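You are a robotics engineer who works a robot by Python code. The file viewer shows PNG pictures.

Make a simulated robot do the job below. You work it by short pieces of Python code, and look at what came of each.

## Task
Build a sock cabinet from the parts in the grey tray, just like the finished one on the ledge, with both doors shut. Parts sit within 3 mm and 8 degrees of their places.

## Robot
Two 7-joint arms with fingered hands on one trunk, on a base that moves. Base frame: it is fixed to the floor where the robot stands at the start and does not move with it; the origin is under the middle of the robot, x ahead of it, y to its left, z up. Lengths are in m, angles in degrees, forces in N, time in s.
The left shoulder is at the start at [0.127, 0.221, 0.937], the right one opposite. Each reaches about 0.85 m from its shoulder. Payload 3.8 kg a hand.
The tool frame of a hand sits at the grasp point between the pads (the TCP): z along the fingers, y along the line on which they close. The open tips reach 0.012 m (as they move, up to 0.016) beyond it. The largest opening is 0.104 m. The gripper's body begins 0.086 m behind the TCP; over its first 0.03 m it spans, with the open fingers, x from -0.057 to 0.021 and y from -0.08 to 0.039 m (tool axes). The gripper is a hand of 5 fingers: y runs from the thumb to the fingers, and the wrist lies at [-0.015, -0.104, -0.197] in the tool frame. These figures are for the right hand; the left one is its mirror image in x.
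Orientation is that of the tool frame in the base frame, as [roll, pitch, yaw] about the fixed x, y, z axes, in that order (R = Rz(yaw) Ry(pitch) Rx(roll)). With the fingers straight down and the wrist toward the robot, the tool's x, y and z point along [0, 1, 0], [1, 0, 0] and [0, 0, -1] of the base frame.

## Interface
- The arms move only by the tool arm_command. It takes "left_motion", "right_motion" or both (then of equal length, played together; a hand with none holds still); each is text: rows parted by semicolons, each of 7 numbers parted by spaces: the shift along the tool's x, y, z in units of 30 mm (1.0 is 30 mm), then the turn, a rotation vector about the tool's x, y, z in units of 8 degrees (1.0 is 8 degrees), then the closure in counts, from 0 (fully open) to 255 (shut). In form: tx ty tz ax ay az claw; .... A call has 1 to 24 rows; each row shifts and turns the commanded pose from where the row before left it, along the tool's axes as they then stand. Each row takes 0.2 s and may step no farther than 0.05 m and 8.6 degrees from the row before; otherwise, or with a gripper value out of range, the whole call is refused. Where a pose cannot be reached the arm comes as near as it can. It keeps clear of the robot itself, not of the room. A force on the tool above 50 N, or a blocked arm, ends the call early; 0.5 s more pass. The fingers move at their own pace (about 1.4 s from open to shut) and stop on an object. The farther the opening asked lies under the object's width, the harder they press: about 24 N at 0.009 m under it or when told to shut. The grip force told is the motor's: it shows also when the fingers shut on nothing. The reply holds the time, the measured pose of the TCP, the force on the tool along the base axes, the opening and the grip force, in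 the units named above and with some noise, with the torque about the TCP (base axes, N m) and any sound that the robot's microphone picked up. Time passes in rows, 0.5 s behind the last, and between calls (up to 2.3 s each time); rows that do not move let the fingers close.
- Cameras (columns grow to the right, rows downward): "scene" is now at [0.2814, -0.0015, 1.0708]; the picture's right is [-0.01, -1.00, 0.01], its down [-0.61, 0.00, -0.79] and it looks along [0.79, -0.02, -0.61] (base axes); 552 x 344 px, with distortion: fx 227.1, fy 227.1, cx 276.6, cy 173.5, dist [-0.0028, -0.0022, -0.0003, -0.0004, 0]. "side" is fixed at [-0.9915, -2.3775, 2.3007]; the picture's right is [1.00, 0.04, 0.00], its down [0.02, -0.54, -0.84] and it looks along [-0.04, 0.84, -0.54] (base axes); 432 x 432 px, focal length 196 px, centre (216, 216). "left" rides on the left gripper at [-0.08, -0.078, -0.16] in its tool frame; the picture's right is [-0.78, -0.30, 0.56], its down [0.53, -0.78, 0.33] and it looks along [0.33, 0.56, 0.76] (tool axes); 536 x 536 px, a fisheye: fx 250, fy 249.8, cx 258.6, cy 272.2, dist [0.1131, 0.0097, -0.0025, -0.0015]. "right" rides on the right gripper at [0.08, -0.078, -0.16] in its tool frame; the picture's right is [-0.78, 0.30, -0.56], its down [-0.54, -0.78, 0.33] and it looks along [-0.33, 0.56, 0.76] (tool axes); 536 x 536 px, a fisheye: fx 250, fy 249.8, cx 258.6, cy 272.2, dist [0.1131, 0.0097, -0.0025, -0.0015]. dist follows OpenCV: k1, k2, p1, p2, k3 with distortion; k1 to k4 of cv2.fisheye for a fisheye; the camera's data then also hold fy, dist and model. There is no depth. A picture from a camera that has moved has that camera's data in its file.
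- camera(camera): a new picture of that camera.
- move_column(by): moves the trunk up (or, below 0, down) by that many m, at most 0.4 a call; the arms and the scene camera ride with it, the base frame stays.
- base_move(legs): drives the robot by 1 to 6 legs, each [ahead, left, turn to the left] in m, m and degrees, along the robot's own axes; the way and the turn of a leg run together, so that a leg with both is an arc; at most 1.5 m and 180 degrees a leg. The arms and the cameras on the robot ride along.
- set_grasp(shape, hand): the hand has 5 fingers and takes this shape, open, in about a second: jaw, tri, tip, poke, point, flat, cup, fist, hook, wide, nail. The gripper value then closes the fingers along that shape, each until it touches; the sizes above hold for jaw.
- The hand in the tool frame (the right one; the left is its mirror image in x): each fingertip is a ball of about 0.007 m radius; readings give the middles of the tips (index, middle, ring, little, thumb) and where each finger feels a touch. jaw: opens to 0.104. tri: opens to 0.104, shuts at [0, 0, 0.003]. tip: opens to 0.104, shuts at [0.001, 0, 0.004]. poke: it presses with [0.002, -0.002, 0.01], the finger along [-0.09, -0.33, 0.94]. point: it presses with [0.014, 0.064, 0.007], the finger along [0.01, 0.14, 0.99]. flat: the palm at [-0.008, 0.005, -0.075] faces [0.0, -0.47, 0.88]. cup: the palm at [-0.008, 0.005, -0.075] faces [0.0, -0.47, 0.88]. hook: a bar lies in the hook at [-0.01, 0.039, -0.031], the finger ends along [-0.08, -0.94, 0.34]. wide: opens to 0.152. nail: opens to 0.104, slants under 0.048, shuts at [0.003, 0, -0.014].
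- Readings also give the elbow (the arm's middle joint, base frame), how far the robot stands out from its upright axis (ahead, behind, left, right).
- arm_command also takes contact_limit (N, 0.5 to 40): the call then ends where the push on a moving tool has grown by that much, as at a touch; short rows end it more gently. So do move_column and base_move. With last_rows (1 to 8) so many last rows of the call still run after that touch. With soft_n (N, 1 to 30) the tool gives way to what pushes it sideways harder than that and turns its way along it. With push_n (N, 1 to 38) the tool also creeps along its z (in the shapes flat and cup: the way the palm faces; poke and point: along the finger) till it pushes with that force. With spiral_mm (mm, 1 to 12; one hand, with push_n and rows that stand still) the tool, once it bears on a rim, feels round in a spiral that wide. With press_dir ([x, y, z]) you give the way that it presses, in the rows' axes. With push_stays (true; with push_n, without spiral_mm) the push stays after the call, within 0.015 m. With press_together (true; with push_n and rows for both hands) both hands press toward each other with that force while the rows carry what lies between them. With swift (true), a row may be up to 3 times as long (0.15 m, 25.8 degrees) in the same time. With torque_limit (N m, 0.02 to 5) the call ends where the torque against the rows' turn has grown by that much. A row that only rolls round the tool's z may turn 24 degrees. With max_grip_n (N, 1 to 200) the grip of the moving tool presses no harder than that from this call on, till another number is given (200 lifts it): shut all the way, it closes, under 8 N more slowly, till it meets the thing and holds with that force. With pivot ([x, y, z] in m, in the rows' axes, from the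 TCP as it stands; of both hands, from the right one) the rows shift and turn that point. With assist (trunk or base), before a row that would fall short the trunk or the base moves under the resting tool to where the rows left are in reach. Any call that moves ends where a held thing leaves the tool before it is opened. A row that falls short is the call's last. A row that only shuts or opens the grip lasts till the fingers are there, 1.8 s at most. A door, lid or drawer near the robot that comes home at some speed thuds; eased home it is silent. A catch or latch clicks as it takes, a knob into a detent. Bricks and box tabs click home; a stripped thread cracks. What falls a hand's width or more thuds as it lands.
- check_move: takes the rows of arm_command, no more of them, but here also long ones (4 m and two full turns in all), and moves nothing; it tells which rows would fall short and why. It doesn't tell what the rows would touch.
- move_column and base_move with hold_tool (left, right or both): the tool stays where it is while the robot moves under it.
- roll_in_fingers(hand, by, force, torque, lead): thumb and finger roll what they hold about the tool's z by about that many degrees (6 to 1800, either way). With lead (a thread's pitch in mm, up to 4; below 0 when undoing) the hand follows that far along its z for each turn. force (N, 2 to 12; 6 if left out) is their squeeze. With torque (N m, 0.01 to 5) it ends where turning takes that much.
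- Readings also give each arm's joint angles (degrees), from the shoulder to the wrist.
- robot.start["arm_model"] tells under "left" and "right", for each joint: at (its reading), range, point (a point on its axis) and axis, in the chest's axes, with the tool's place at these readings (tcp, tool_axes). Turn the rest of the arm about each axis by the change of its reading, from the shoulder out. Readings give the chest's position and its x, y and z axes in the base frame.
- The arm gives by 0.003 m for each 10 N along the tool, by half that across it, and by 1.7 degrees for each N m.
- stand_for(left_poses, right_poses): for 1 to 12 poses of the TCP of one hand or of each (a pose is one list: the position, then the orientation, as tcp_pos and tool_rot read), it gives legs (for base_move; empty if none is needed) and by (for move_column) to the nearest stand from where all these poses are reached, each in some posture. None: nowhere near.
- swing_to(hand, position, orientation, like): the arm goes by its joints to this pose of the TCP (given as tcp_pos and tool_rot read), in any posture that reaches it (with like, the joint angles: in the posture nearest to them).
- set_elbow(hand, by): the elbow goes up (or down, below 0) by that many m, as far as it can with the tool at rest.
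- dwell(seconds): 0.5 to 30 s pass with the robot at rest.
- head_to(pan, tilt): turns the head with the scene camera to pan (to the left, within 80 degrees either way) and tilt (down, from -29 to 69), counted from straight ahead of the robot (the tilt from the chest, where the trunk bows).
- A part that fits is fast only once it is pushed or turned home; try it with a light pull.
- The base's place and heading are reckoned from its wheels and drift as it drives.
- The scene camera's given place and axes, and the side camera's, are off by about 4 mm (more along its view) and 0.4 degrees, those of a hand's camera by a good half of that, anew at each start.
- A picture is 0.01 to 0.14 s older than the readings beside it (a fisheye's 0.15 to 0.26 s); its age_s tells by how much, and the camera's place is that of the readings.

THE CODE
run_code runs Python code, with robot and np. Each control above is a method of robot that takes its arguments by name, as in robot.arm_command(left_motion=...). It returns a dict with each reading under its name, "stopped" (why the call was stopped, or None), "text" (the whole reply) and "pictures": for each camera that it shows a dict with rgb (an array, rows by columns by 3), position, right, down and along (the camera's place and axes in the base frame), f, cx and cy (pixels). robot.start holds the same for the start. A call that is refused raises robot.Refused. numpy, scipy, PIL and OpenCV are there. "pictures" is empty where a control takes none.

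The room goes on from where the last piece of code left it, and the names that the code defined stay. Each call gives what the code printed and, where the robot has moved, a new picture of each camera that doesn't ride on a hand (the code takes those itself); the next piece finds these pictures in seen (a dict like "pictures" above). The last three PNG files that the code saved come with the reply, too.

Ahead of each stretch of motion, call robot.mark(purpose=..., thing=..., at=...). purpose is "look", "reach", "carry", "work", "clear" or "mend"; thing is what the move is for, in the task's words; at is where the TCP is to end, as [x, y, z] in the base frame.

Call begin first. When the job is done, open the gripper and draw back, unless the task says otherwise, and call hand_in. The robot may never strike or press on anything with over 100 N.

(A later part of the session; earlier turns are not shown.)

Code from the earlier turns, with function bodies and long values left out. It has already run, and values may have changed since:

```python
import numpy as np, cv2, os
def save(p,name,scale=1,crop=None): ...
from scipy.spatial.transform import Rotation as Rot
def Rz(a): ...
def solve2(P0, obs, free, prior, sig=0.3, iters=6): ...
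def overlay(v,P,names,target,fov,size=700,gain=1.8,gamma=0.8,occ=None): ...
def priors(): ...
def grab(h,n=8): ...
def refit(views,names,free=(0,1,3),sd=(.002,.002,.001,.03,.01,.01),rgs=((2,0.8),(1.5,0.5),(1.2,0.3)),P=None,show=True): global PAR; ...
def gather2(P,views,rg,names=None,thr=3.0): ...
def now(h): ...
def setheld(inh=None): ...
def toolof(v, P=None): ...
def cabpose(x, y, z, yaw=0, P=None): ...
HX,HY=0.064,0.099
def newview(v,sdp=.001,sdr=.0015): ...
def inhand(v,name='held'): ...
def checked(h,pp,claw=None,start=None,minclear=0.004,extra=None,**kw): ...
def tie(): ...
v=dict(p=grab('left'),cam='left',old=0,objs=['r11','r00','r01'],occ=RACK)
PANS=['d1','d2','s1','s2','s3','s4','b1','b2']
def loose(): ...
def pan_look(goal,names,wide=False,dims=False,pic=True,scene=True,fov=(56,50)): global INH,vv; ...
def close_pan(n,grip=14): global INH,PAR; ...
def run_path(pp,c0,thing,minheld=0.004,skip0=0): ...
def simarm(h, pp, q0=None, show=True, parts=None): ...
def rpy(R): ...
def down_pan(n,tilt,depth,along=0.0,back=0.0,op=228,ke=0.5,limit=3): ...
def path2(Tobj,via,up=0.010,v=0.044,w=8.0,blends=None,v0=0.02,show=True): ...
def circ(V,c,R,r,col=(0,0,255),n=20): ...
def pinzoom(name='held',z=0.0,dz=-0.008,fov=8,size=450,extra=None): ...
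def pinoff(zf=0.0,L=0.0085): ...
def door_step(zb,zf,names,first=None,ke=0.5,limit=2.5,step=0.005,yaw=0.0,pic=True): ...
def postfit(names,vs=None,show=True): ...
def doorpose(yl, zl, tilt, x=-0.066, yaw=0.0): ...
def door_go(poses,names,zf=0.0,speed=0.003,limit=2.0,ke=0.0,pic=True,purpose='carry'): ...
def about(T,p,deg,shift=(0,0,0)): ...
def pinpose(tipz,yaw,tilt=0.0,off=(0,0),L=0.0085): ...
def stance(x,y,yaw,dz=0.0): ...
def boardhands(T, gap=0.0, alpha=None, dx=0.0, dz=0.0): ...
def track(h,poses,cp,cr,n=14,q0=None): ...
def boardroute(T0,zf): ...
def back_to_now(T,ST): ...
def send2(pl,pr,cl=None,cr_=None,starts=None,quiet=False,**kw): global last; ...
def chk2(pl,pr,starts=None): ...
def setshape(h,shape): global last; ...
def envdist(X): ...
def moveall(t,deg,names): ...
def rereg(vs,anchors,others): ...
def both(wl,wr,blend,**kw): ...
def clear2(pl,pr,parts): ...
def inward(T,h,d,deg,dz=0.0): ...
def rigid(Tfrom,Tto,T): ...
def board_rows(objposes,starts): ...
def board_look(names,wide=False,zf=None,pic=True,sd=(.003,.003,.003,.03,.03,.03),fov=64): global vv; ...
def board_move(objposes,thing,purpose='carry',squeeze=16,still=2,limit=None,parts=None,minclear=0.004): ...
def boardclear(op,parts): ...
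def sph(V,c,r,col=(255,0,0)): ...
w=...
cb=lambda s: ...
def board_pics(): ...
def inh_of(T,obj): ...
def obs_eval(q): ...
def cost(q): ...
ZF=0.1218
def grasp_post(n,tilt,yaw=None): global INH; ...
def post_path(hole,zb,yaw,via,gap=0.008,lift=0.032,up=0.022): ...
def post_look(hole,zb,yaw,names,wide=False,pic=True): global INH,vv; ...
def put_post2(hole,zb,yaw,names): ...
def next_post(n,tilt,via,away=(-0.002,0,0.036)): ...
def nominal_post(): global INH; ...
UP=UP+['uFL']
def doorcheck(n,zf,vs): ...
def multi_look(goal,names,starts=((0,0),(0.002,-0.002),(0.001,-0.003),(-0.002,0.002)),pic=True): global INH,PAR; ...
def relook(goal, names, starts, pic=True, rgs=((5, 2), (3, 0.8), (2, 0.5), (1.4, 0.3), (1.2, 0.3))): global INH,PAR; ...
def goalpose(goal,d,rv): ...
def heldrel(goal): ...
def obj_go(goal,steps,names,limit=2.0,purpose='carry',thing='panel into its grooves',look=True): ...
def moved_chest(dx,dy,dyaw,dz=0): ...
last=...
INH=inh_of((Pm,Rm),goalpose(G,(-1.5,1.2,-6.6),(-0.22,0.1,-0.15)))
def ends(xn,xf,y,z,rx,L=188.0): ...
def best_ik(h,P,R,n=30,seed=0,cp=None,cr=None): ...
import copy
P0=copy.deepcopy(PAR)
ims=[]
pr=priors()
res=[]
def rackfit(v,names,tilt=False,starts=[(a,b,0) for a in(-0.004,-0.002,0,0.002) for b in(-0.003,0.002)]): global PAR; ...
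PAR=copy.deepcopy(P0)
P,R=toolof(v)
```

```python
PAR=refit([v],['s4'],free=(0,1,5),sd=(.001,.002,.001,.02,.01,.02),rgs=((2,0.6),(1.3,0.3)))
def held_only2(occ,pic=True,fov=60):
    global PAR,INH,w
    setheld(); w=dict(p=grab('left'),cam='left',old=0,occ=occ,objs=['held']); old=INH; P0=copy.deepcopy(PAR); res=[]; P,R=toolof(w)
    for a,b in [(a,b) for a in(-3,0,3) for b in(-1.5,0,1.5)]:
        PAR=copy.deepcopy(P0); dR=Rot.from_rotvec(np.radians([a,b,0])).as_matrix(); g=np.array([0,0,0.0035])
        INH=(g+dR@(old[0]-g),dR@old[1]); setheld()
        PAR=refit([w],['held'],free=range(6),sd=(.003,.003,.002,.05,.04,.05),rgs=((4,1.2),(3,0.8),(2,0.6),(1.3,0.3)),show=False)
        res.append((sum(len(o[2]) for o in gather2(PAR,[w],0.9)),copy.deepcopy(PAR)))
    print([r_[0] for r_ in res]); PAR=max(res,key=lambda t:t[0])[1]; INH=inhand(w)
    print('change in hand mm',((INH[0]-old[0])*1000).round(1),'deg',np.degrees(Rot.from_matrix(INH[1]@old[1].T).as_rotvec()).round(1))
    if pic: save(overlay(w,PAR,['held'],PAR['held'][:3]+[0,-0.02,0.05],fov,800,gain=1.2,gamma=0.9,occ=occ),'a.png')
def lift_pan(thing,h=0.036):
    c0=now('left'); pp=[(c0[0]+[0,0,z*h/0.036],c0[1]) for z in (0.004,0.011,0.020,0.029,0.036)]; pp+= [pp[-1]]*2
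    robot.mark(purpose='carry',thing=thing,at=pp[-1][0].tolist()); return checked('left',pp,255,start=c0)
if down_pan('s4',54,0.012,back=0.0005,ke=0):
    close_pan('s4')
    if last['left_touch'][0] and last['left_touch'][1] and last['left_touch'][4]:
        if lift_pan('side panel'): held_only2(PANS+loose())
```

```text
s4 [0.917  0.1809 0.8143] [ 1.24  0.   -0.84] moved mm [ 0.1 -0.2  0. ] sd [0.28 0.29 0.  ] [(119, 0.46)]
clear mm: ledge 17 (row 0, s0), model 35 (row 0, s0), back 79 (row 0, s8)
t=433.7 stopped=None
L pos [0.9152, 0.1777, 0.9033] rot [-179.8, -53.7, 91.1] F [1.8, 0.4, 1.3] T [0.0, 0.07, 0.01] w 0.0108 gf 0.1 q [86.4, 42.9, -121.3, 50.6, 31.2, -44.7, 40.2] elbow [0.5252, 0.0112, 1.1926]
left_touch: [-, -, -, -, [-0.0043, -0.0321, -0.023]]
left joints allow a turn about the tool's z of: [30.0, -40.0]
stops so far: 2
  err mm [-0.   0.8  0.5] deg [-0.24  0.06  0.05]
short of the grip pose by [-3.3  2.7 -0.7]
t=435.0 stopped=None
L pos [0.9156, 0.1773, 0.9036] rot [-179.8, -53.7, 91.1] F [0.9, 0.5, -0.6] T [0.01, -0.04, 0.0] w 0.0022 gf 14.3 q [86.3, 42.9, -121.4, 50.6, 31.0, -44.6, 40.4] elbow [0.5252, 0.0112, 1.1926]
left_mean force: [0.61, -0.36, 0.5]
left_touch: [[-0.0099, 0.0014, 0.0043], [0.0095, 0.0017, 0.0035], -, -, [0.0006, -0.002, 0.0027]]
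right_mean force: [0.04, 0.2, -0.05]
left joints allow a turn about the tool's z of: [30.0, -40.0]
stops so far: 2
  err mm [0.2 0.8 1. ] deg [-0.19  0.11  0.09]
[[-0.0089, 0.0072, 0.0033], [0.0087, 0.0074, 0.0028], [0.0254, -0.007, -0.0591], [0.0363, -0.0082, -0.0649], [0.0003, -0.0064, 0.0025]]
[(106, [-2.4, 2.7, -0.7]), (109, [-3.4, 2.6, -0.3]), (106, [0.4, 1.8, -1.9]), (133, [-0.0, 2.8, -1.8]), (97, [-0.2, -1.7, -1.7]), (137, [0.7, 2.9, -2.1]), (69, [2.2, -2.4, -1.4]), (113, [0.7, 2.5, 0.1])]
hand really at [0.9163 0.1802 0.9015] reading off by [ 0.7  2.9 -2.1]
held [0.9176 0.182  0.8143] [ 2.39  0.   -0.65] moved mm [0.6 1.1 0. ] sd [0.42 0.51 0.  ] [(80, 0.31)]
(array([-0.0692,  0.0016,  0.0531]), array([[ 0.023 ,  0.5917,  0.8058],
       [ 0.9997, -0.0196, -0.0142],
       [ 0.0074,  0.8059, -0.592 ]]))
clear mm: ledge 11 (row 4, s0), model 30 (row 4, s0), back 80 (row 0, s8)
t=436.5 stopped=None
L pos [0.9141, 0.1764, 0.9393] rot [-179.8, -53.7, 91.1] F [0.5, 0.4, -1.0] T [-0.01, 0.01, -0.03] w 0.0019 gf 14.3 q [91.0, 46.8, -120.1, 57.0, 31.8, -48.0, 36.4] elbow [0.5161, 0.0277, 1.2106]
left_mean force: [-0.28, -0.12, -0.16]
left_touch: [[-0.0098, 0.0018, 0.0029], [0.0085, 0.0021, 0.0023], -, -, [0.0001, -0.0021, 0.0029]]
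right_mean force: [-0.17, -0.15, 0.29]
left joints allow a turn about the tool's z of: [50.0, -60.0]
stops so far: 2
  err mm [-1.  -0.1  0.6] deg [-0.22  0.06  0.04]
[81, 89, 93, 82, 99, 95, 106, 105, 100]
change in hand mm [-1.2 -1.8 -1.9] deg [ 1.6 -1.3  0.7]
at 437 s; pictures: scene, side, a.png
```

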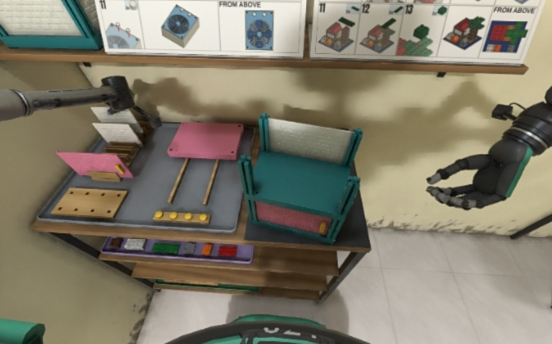

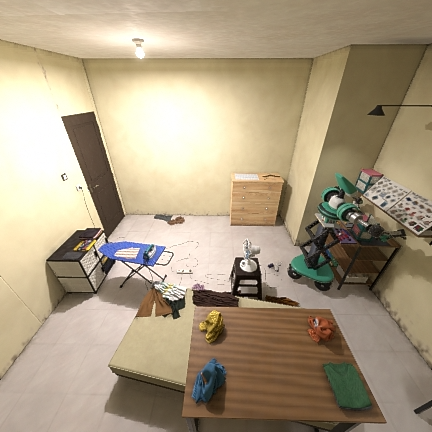

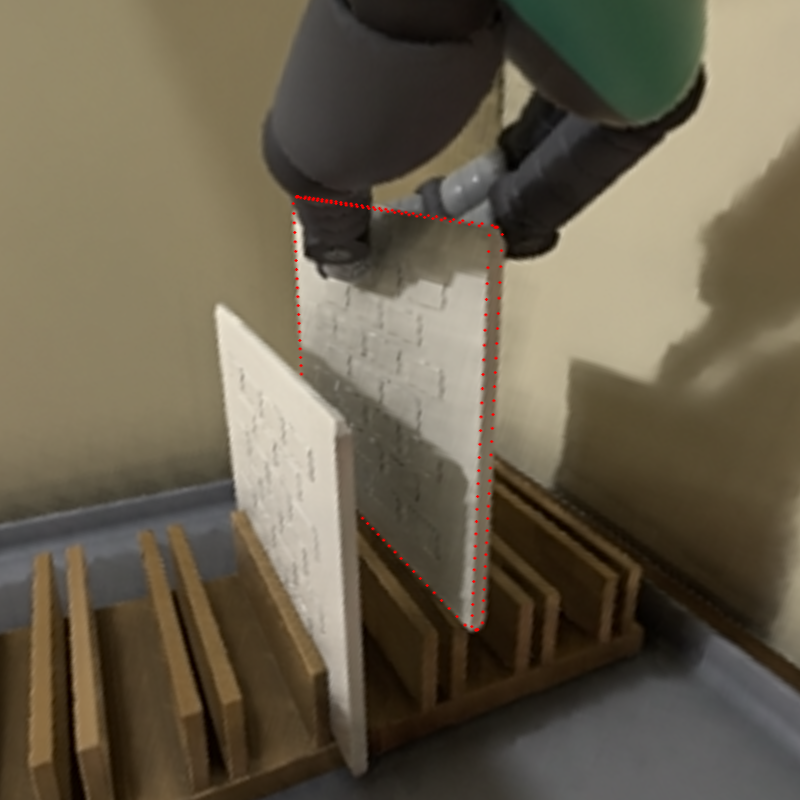

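```python
c0=now('left'); R0=c0[1]; G=(0,-HY,ZF+0.1,-90)
via=[((0.915,0.035,0.941),R0),((0.835,-0.03,0.955),Rz(-20)@R0),((0.765,-0.08,1.06),Rz(-40)@R0),((0.745,-0.18,1.175),Rz(-55)@R0),((0.71,-0.37,1.177),Rz(-82)@R0)]
pp,c0=path2(cabpose(0,-HY,ZF+0.118,-90),via)
o=simarm('left',pp,show=False)
for i in range(0,len(pp),3): print(i,pp[i][0].round(3),o[i][0].round(0),round(o[i][1],4),'%.3f'%np.linalg.norm(o[i][3][5]-o[i][3][1]))
```

```text
23 rows to [ 0.6774 -0.5006  1.1554]
held clear mm: uFR 9 (row 22), uBR 9 (row 22), top 13 (row 3), b1 18 (row 22), s3 21 (row 3)
clear mm: ledge 11 (row 2, s0), model 32 (row 0, s0), s3 47 (row 0, s10)
every row is in reach
arm: max err 0.0000, least margin 3, end q [ 120.   30. -104.  129.   45.  -38.   11.] elbow [ 0.541 -0.043  1.348]
  links clear mm: ledge 23 (row 2), model 44 (row 0), uFL 118 (row 6)
0 [0.915 0.169 0.939] [  91.   47. -120.   58.   31.  -49.   37.] 0.0 0.571
3 [0.914 0.064 0.941] [  93.   42. -119.   69.   30.  -63.   42.] 0.0 0.545
6 [ 0.837 -0.028  0.962] [ 101.   57. -124.  107.   17.  -68.   44.] 0.0 0.418
9 [ 0.77  -0.081  1.057] [ 117.   77. -124.  133.   22.  -62.   23.] 0.0 0.301
12 [ 0.748 -0.164  1.155] [ 128.   73. -115.  140.   44.  -63.   10.] 0.0 0.271
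15 [ 0.725 -0.287  1.176] [ 129.   59. -110.  140.   50.  -57.   12.] 0.0 0.269
18 [ 0.699 -0.414  1.173] [ 125.   42. -105.  135.   49.  -47.   13.] 0.0 0.294
21 [ 0.678 -0.5    1.161] [ 121.   31. -103.  129.   46.  -38.   10.] 0.0 0.324
at 437 s; pictures: scene, side
```

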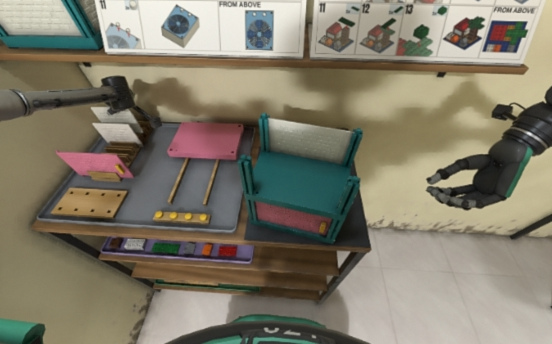

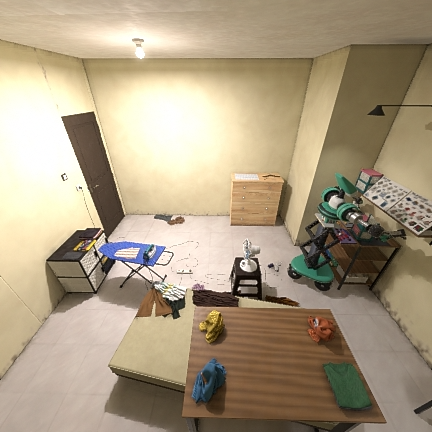

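```python
via=[((0.915,0.035,0.941),R0),((0.835,-0.03,0.955),Rz(-20)@R0),((0.768,-0.08,1.06),Rz(-36)@R0),((0.75,-0.18,1.175),Rz(-46)@R0),((0.715,-0.37,1.177),Rz(-74)@R0)]
pp,c0=path2(cabpose(0,-HY,ZF+0.118,-90),via)
r=run_path(pp,c0,'side panel')
ST=[(0,0,0),(0.002,-0.002,0),(-0.002,0.002,0),(0,0,2),(0,0,-2),(0,-0.003,0)]
if r is not None and not r['stopped']:
    pan_look(G,UP,wide=True,pic=False); o=relook(G,UP,ST)
```

```text
23 rows to [ 0.6774 -0.5006  1.1554]
held clear mm: uFR 9 (row 22), uBR 9 (row 22), top 13 (row 3), b1 18 (row 22), s3 22 (row 3)
clear mm: ledge 11 (row 2, s0), model 32 (row 0, s0), s3 47 (row 0, s10)
every row is in reach
arm: max err 0.0000, least margin 6, end q [ 119.   31. -103.  129.   45.  -39.   10.] elbow [ 0.543 -0.042  1.343]
  links clear mm: ledge 23 (row 2), model 44 (row 0), uFL 117 (row 6)
held clear mm: uFR 9 (row 22), uBR 9 (row 22), top 13 (row 3), b1 18 (row 22), s3 22 (row 3)
clear mm: ledge 11 (row 2, s0), model 32 (row 0, s0), poster 67 (row 10, s9)
t=441.8 stopped=None
L pos [0.6765, -0.5027, 1.1555] rot [178.7, -54.7, -11.0] F [-0.8, -0.3, 0.1] T [-0.01, -0.01, -0.02] w 0.0018 gf 13.8 q [116.2, 30.8, -100.4, 128.6, 45.6, -40.5, 7.8] elbow [0.5462, -0.04, 1.3318]
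left_mean force: [0.18, 0.11, -0.01]
left_touch: [[-0.01, 0.0038, 0.0028], [0.0103, 0.0025, 0.0036], -, -, [0.0003, -0.0018, 0.0027]]
right_mean force: [-0.06, 0.11, -0.31]
left joints allow a turn about the tool's z of: [200.0, -140.0]
stops so far: 2
  err mm [-0.9 -2.1  0.1] deg [-0.03  0.26 -0.  ]
held [ 0.678  -0.5037  1.0689] [-97.64   0.08  -0.58] moved [0.7 0.1 0.5] sd [0.53 0.53 0.52]
base [ 0.696  -0.4046  0.8175] [-10.13] moved [ 0.1 -0.3 -0.3] sd [0.52 0.52 0.52]
  view left [ 0.2  0.5  0.3 -2.6 -1.5 -0.4] [('held', 145, 0.27), ('mid', 20, 0.73), ('uBL', 18, 0.25), ('uBR', 133, 0.16), ('uFR', 131, 0.12), ('b1', 76, 0.42)]
  view right [ 1.   1.1 -0.3 -0.2 -0.1 -0.4] [('held', 127, 0.14), ('mid', 55, 0.23), ('uBL', 11, 0.24), ('uBR', 135, 0.2), ('uFR', 106, 0.16), ('uFL', 77, 0.12), ('b1', 62, 0.34)]
  view scene [-0.2  0.6  0.8 -0.2  0.5  0.7] [('held', 72, 0.19), ('mid', 66, 0.11), ('uBL', 80, 0.23), ('uBR', 67, 0.19), ('uFR', 89, 0.28), ('uFL', 104, 0.2), ('b1', 72, 0.5)]
lower corners off mm [[4.33, -0.18, 18.8], [-0.8, -0.29, 18.97]] rot [ 0.09 -0.58  2.49]
(0, 0, 0) [('left', 146), ('right', 125), ('scene', 72)] lower corners off mm [[4.36, -0.14, 18.8], [-0.8, -0.25, 18.96]] rot [ 0.09 -0.57  2.51]
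(0.002, -0.002, 0) [('left', 146), ('right', 125), ('scene', 72)] lower corners off mm [[4.35, -0.16, 18.8], [-0.8, -0.27, 18.96]] rot [ 0.09 -0.58  2.5 ]
(-0.002, 0.002, 0) [('left', 144), ('right', 125), ('scene', 72)] lower corners off mm [[4.33, -0.14, 18.81], [-0.77, -0.25, 18.94]] rot [ 0.08 -0.6   2.48]
(0, 0, 2) [('left', 146), ('right', 125), ('scene', 72)] lower corners off mm [[4.36, -0.14, 18.79], [-0.81, -0.26, 18.97]] rot [ 0.1  -0.57  2.51]
(0, 0, -2) [('left', 146), ('right', 125), ('scene', 72)] lower corners off mm [[4.35, -0.16, 18.8], [-0.79, -0.27, 18.95]] rot [ 0.09 -0.58  2.5 ]
(0, -0.003, 0) [('left', 146), ('right', 125), ('scene', 72)] lower corners off mm [[4.34, -0.17, 18.8], [-0.81, -0.28, 18.96]] rot [ 0.09 -0.58  2.5 ]
best:
lower corners off mm [[4.36, -0.14, 18.8], [-0.8, -0.25, 18.96]] rot [ 0.09 -0.57  2.51]
at 442 s; pictures: scene, side, b.png, a.png
```

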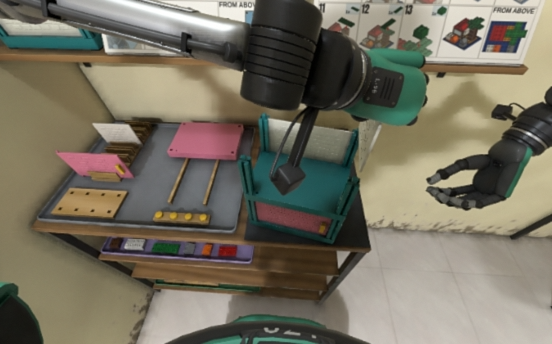

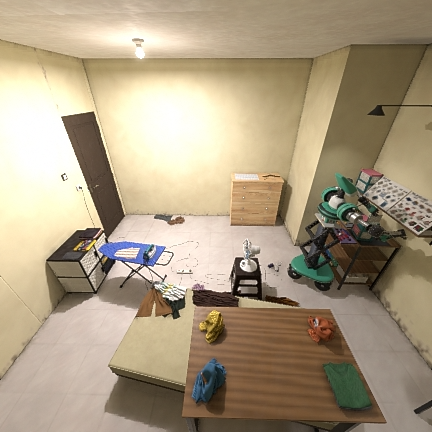

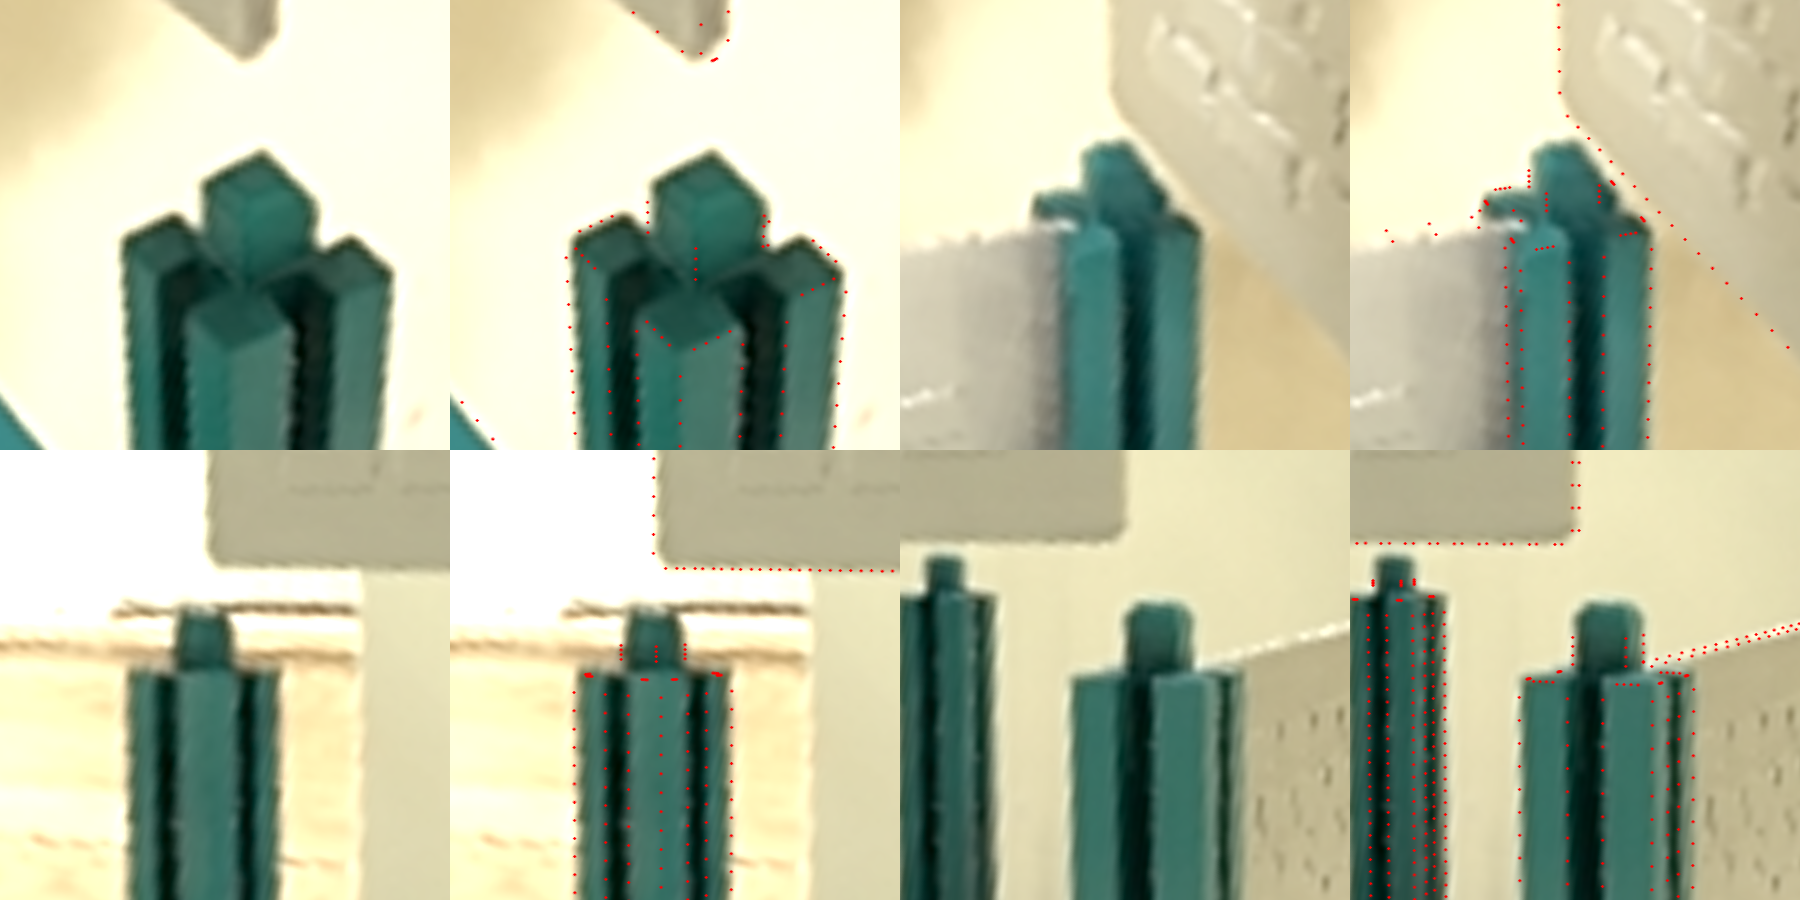

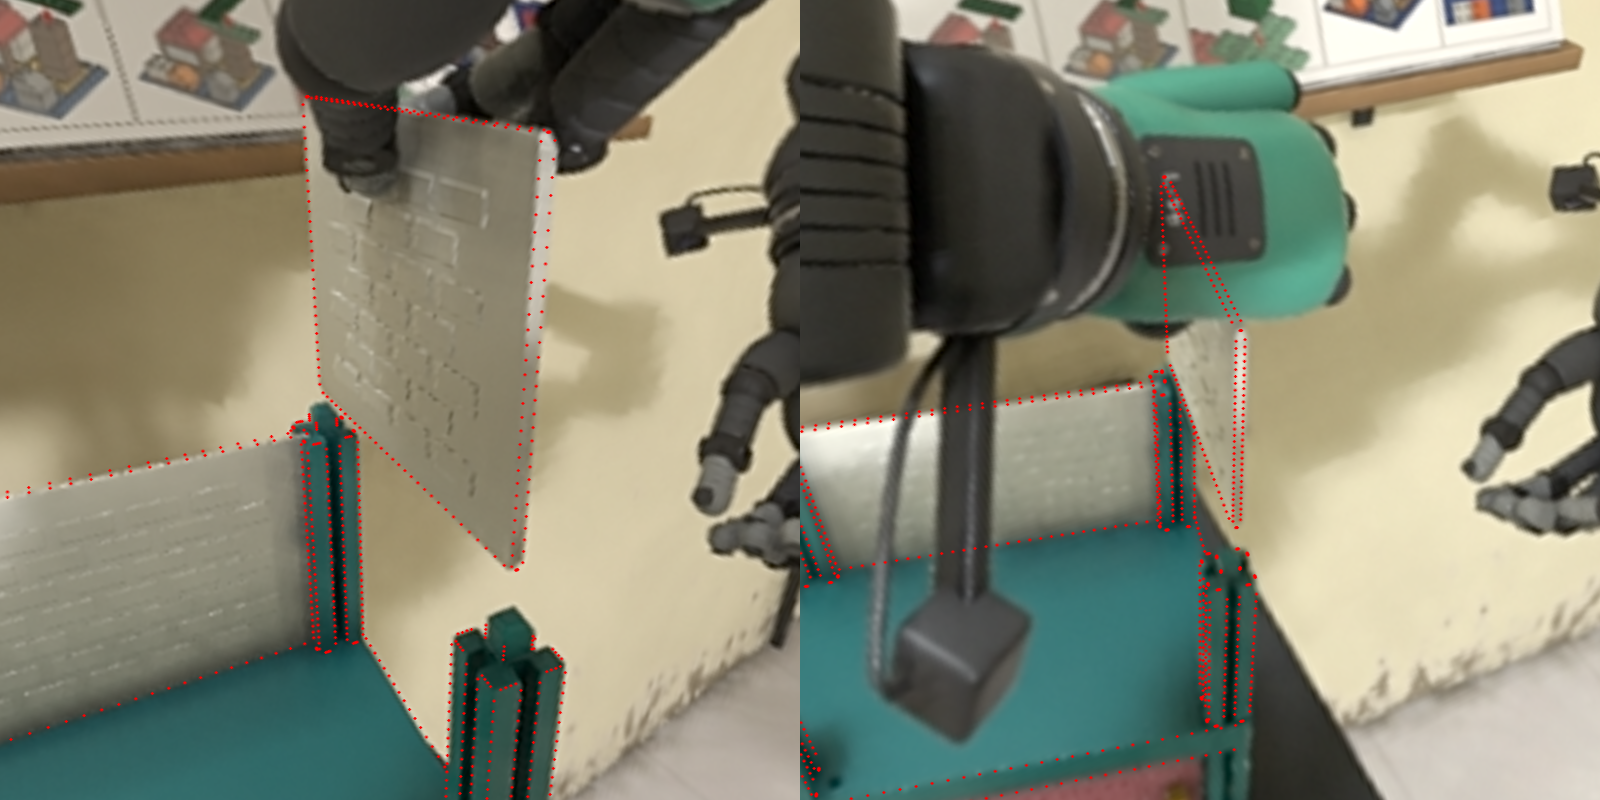

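```python
def hook_far(G,names):
    d,rv=heldrel(G); E=lambda *a: ends(*a,L=118.0); xn=d[0]+rv[2]*1.03; xf=d[0]-rv[2]*1.03
    steps=[E(xn*0.6,(xf-2.3)/2,-1,15.5,-1.5),E(xn*0.2,-2.3,-2.8,11.5,-4.2),E(0,-2.3,-4.6,7.5,-7),E(0,-2.3,-4.6,3.5,-8),E(0,-2.3,-3,0.8,-7.7),E(0,-2.3,-1.2,-1.8,-7)]
    steps+=[E(0,x,-1.2,-1.8,-7) for x in(-1.3,-0.3,0.7,1.7,2.6)]+[E(0,0.2,-0.5,-2,-6.8)]
    o=obj_go(G,steps,names,purpose='carry',limit=2.5); return o
o=hook_far(G,UP); postfit(['uBR','uFR','uBL'])
```

```text
t 444.8 stopped None F [0.3, -0.8, 1.1] err [-0.7  0.3  1.3] q [117.3, 30.8, -103.8, 123.5, 58.8, -32.7, -2.5] tips [[-0.0088, 0.0067, 0.0045], [0.0098, 0.006, 0.004]]
lower corners off mm [[-3.16, -6.26, 11.93], [-5.05, -8.87, -12.71]] rot [-12.07   1.06   0.81]
(0, 0, 0) [('left', 136), ('right', 100), ('scene', 59)] lower corners off mm [[-3.25, -6.33, 12.02], [-5.09, -8.96, -12.7]] rot [-12.11   1.07   0.78]
(0.002, -0.002, 0) [('left', 149), ('right', 100), ('scene', 59)] lower corners off mm [[-3.26, -6.35, 12.02], [-5.08, -8.99, -12.68]] rot [-12.1    1.05   0.78]
(-0.002, 0.002, 0) [('left', 136), ('right', 100), ('scene', 59)] lower corners off mm [[-3.25, -6.32, 12.02], [-5.08, -8.95, -12.69]] rot [-12.11   1.07   0.79]
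(0, 0, 2) [('left', 136), ('right', 100), ('scene', 59)] lower corners off mm [[-3.24, -6.31, 12.01], [-5.08, -8.94, -12.7]] rot [-12.11   1.07   0.79]
(0, 0, -2) [('left', 136), ('right', 100), ('scene', 59)] lower corners off mm [[-3.26, -6.34, 12.03], [-5.08, -8.97, -12.69]] rot [-12.11   1.06   0.78]
best:
lower corners off mm [[-3.26, -6.35, 12.02], [-5.08, -8.99, -12.68]] rot [-12.1    1.05   0.78]
uBR foot [ 0.1 -0.1] tenon [ 0.7 -0.8]
uFR foot [0.6 0.1] tenon [-1.4 -0.1]
uBL foot [-0.   0.5] tenon [1.2 0.2]
at 445 s; pictures: scene, side, b.png, a.png
```

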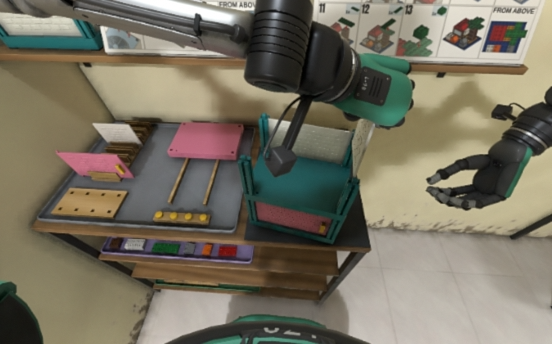

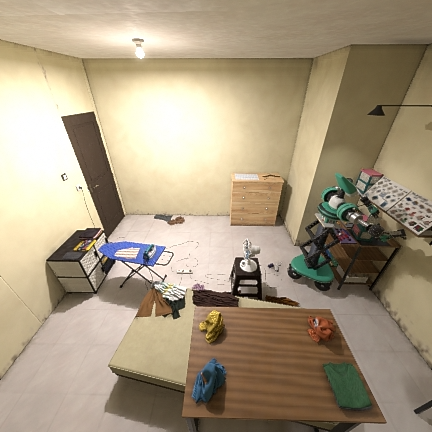

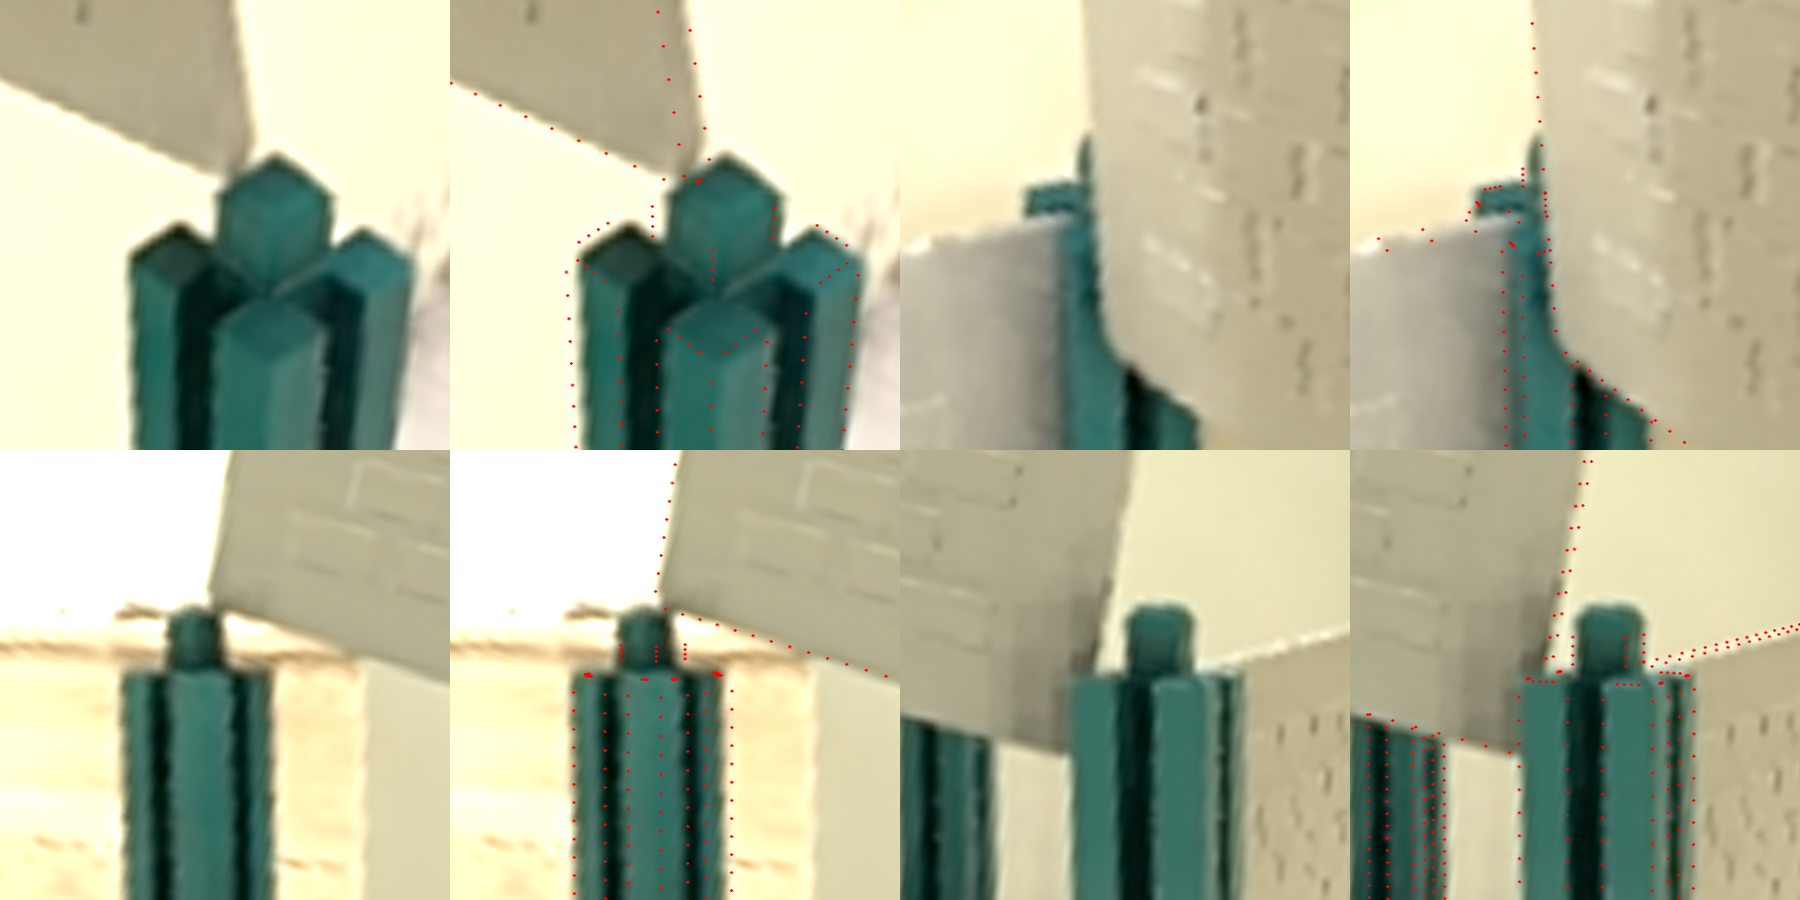

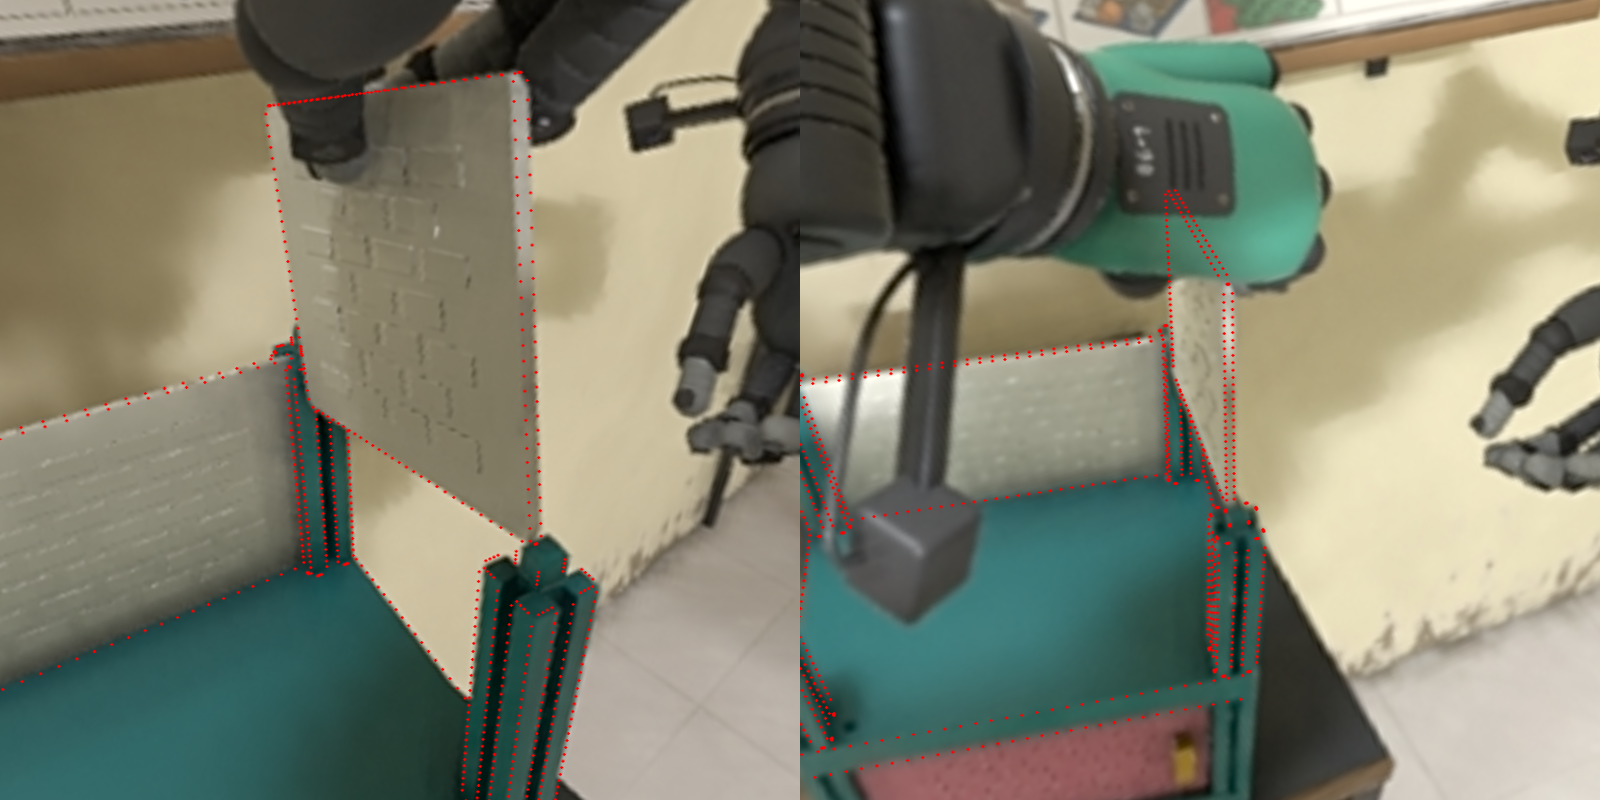

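```python
def unpivot(deg):
    # the in-hand pose with an elastic turn about the panel's normal taken out
    global INH
    g=np.array([0,0,0.003]); dR=Rot.from_rotvec(np.radians(deg)*INH[1][:,0]).as_matrix(); INH=(g+dR@(INH[0]-g),dR@INH[1])
unpivot(5.0)
E=lambda *a: ends(*a,L=118.0)
steps=[E(-3.2,-4.8,-3.8,0,-9.5),E(-3,-4.3,-7.0,1.5,-12),E(-1.5,-3.2,-4.5,2,-11.5),E(0,-3,-1.8,2,-11)]+[E(0,x,-1.8,2,-11) for x in(-2,-1,0,1,2,2.9)]+[E(0,0.2,-1.0,1.5,-10.5)]
o=obj_go(G,steps,UP,purpose='mend',limit=2.5); postfit(['uBR','uFR','uBL'])
```

```text
t 447.6 stopped None F [0.3, -0.1, -1.0] err [ 1.3 -1.   1.1] q [118.8, 29.8, -105.1, 120.3, 67.0, -29.1, -6.7] tips [[-0.0083, 0.0076, 0.003], [0.0098, 0.006, 0.004]]
lower corners off mm [[-0.71, 0.45, 13.96], [1.75, -1.51, -7.3]] rot [-10.39  -0.26  -1.18]
(0, 0, 0) [('left', 146), ('right', 94), ('scene', 60)] lower corners off mm [[-0.7, 0.46, 13.97], [1.76, -1.5, -7.29]] rot [-10.39  -0.25  -1.18]
(0.002, -0.002, 0) [('left', 145), ('right', 94), ('scene', 60)] lower corners off mm [[-0.7, 0.43, 13.99], [1.75, -1.53, -7.29]] rot [-10.4   -0.27  -1.18]
(-0.002, 0.002, 0) [('left', 146), ('right', 92), ('scene', 59)] lower corners off mm [[-0.84, 0.48, 14.17], [1.92, -1.54, -7.41]] rot [-10.55  -0.35  -1.32]
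(0, 0, 2) [('left', 145), ('right', 95), ('scene', 60)] lower corners off mm [[-0.7, 0.46, 13.98], [1.75, -1.5, -7.28]] rot [-10.4   -0.25  -1.17]
(0, 0, -2) [('left', 145), ('right', 94), ('scene', 60)] lower corners off mm [[-0.72, 0.45, 14.0], [1.75, -1.51, -7.29]] rot [-10.41  -0.25  -1.18]
best:
lower corners off mm [[-0.7, 0.46, 13.97], [1.76, -1.5, -7.29]] rot [-10.39  -0.25  -1.18]
uBR foot [0.4 0.5] tenon [ 0.6 -2.1]
uFR foot [-0.1  0.1] tenon [ 0.  -0.1]
uBL foot [-0.3  0.1] tenon [1.  0.3]
at 448 s; pictures: scene, side, b.png, a.png
```

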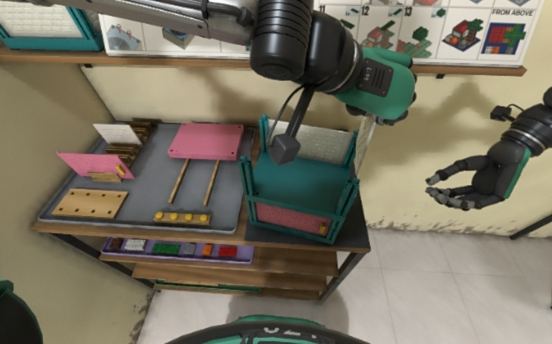

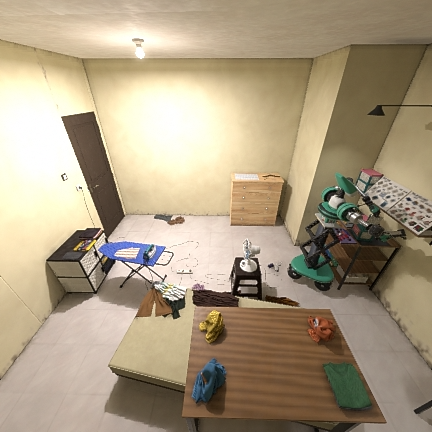

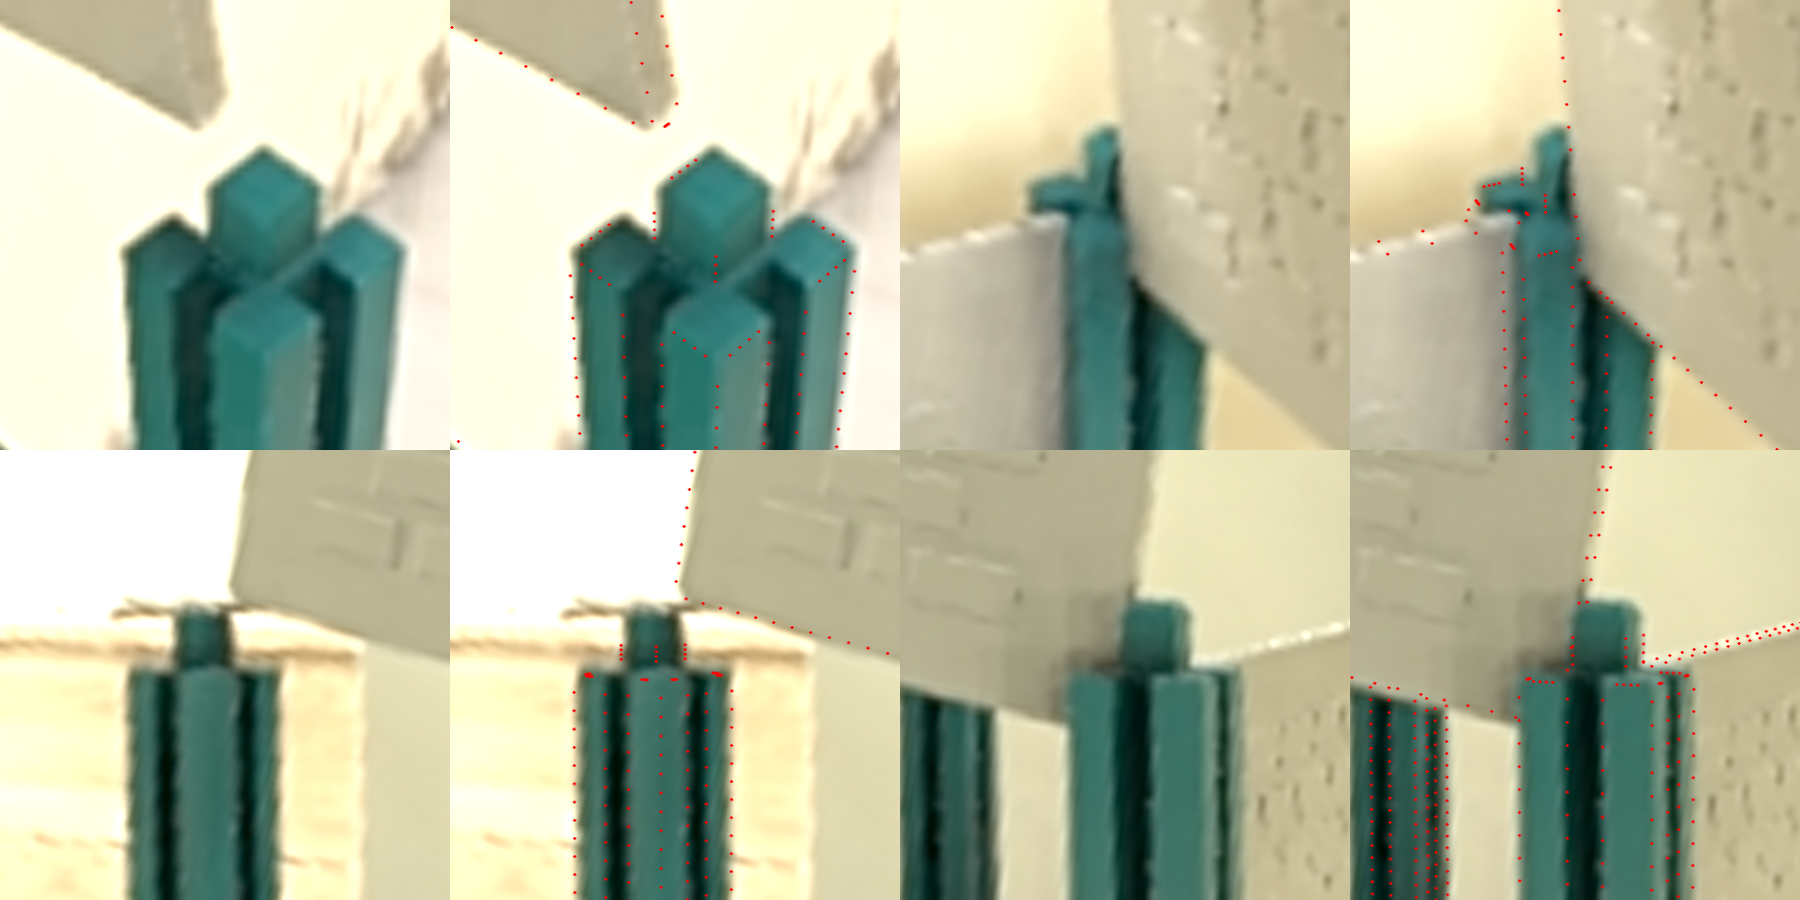

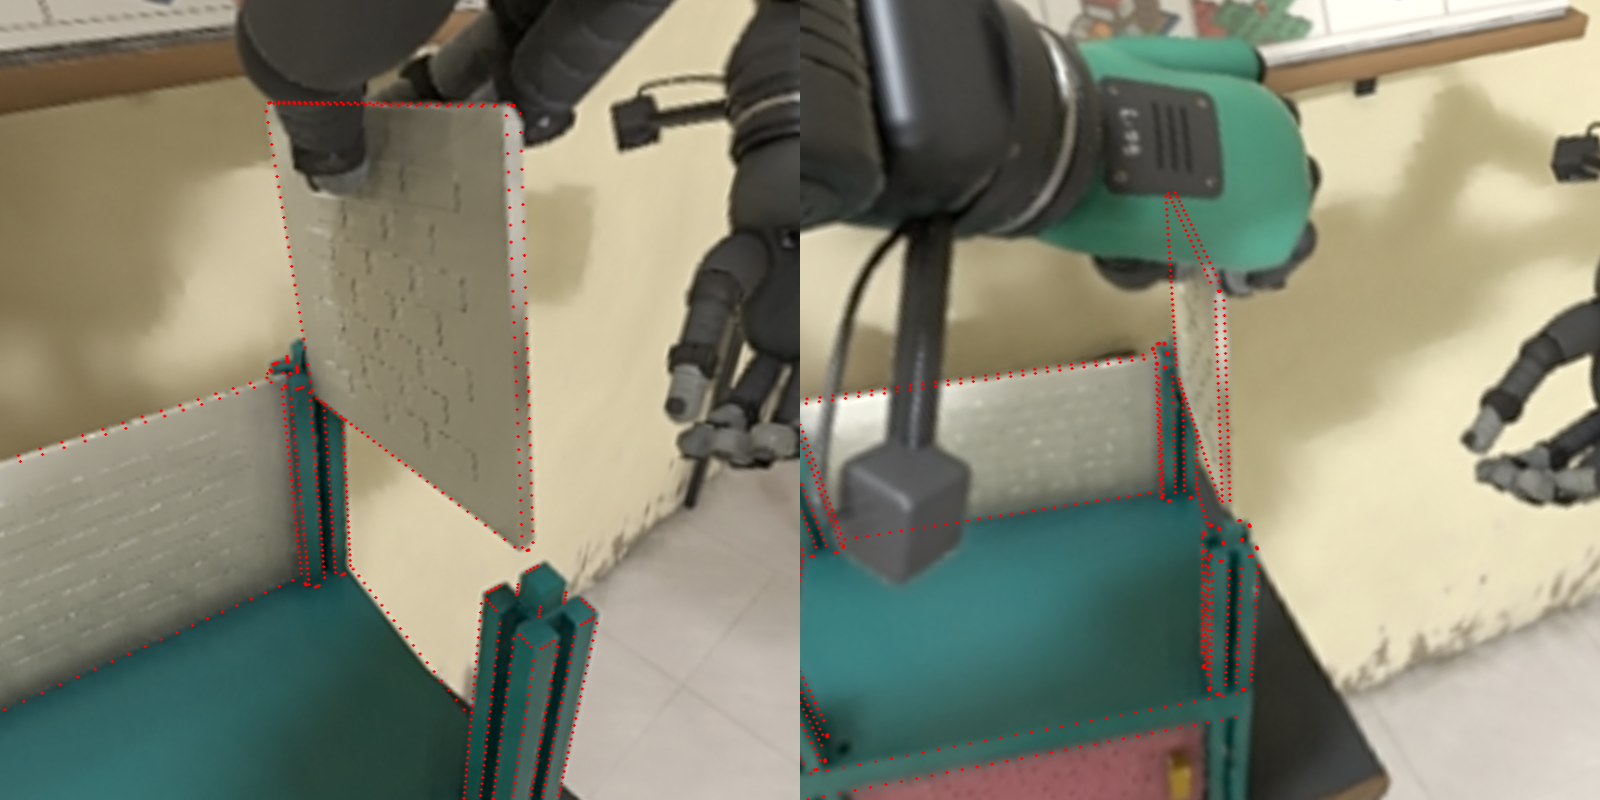

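```python
def hook_near(G,names):
    E=lambda *a: ends(*a,L=118.0)
    steps=[E(0,0.6,0.9,-1,-7.5),E(0,0.3,3.3,-3.5,-6),E(-0.5,0.3,4.8,-6,-4.5),E(-1.2,0.3,4.8,-9,-2.5),E(-2,0.3,4.6,-12,-0.5),E(-3,0.3,2.5,-13,0),E(-3,0.3,0.6,-13,0)]
    steps+=[E(x,0.3,0.6,-13,0) for x in(-2,-1,0,1,2,2.9)]+[E(0.2,0.2,0,-14,0)]
    return obj_go(G,steps,names,purpose='work',limit=2.5)
o=hook_near(G,UP); postfit(['uBR','uFR','uBL'])
```

```text
t 451.0 stopped None F [-0.3, 0.2, -1.0] err [-0.8 -0.  -0.8] q [109.9, 31.8, -102.6, 129.4, 36.8, -38.6, 8.4] tips [[-0.0083, 0.0076, 0.003], [0.0098, 0.006, 0.004]]
lower corners off mm [[-0.06, -1.32, -16.4], [1.03, -1.33, -17.1]] rot [-0.34 -0.31 -0.52]
(0, 0, 0) [('left', 124), ('right', 90), ('scene', 43)] lower corners off mm [[-0.05, -1.31, -16.41], [1.05, -1.31, -17.13]] rot [-0.35 -0.31 -0.54]
(0.002, -0.002, 0) [('left', 124), ('right', 91), ('scene', 42)] lower corners off mm [[0.06, -1.18, -16.37], [1.13, -1.19, -17.05]] rot [-0.33 -0.39 -0.52]
(-0.002, 0.002, 0) [('left', 122), ('right', 91), ('scene', 43)] lower corners off mm [[-0.07, -1.31, -16.42], [1.04, -1.32, -17.09]] rot [-0.33 -0.3  -0.54]
(0, 0, 2) [('left', 123), ('right', 91), ('scene', 42)] lower corners off mm [[0.06, -1.16, -16.38], [1.12, -1.17, -17.05]] rot [-0.33 -0.36 -0.51]
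(0, 0, -2) [('left', 124), ('right', 91), ('scene', 43)] lower corners off mm [[0.02, -1.2, -16.4], [1.11, -1.21, -17.08]] rot [-0.33 -0.34 -0.53]
best:
lower corners off mm [[0.02, -1.2, -16.4], [1.11, -1.21, -17.08]] rot [-0.33 -0.34 -0.53]
uBR foot [-0. -0.] tenon [ 0.5 -0.8]
uFR foot [ 0.4 -0.1] tenon [-0.8  0.1]
uBL foot [ 0.  -0.2] tenon [-0.2  5.7]
at 451 s; pictures: scene, side, b.png, a.png
```

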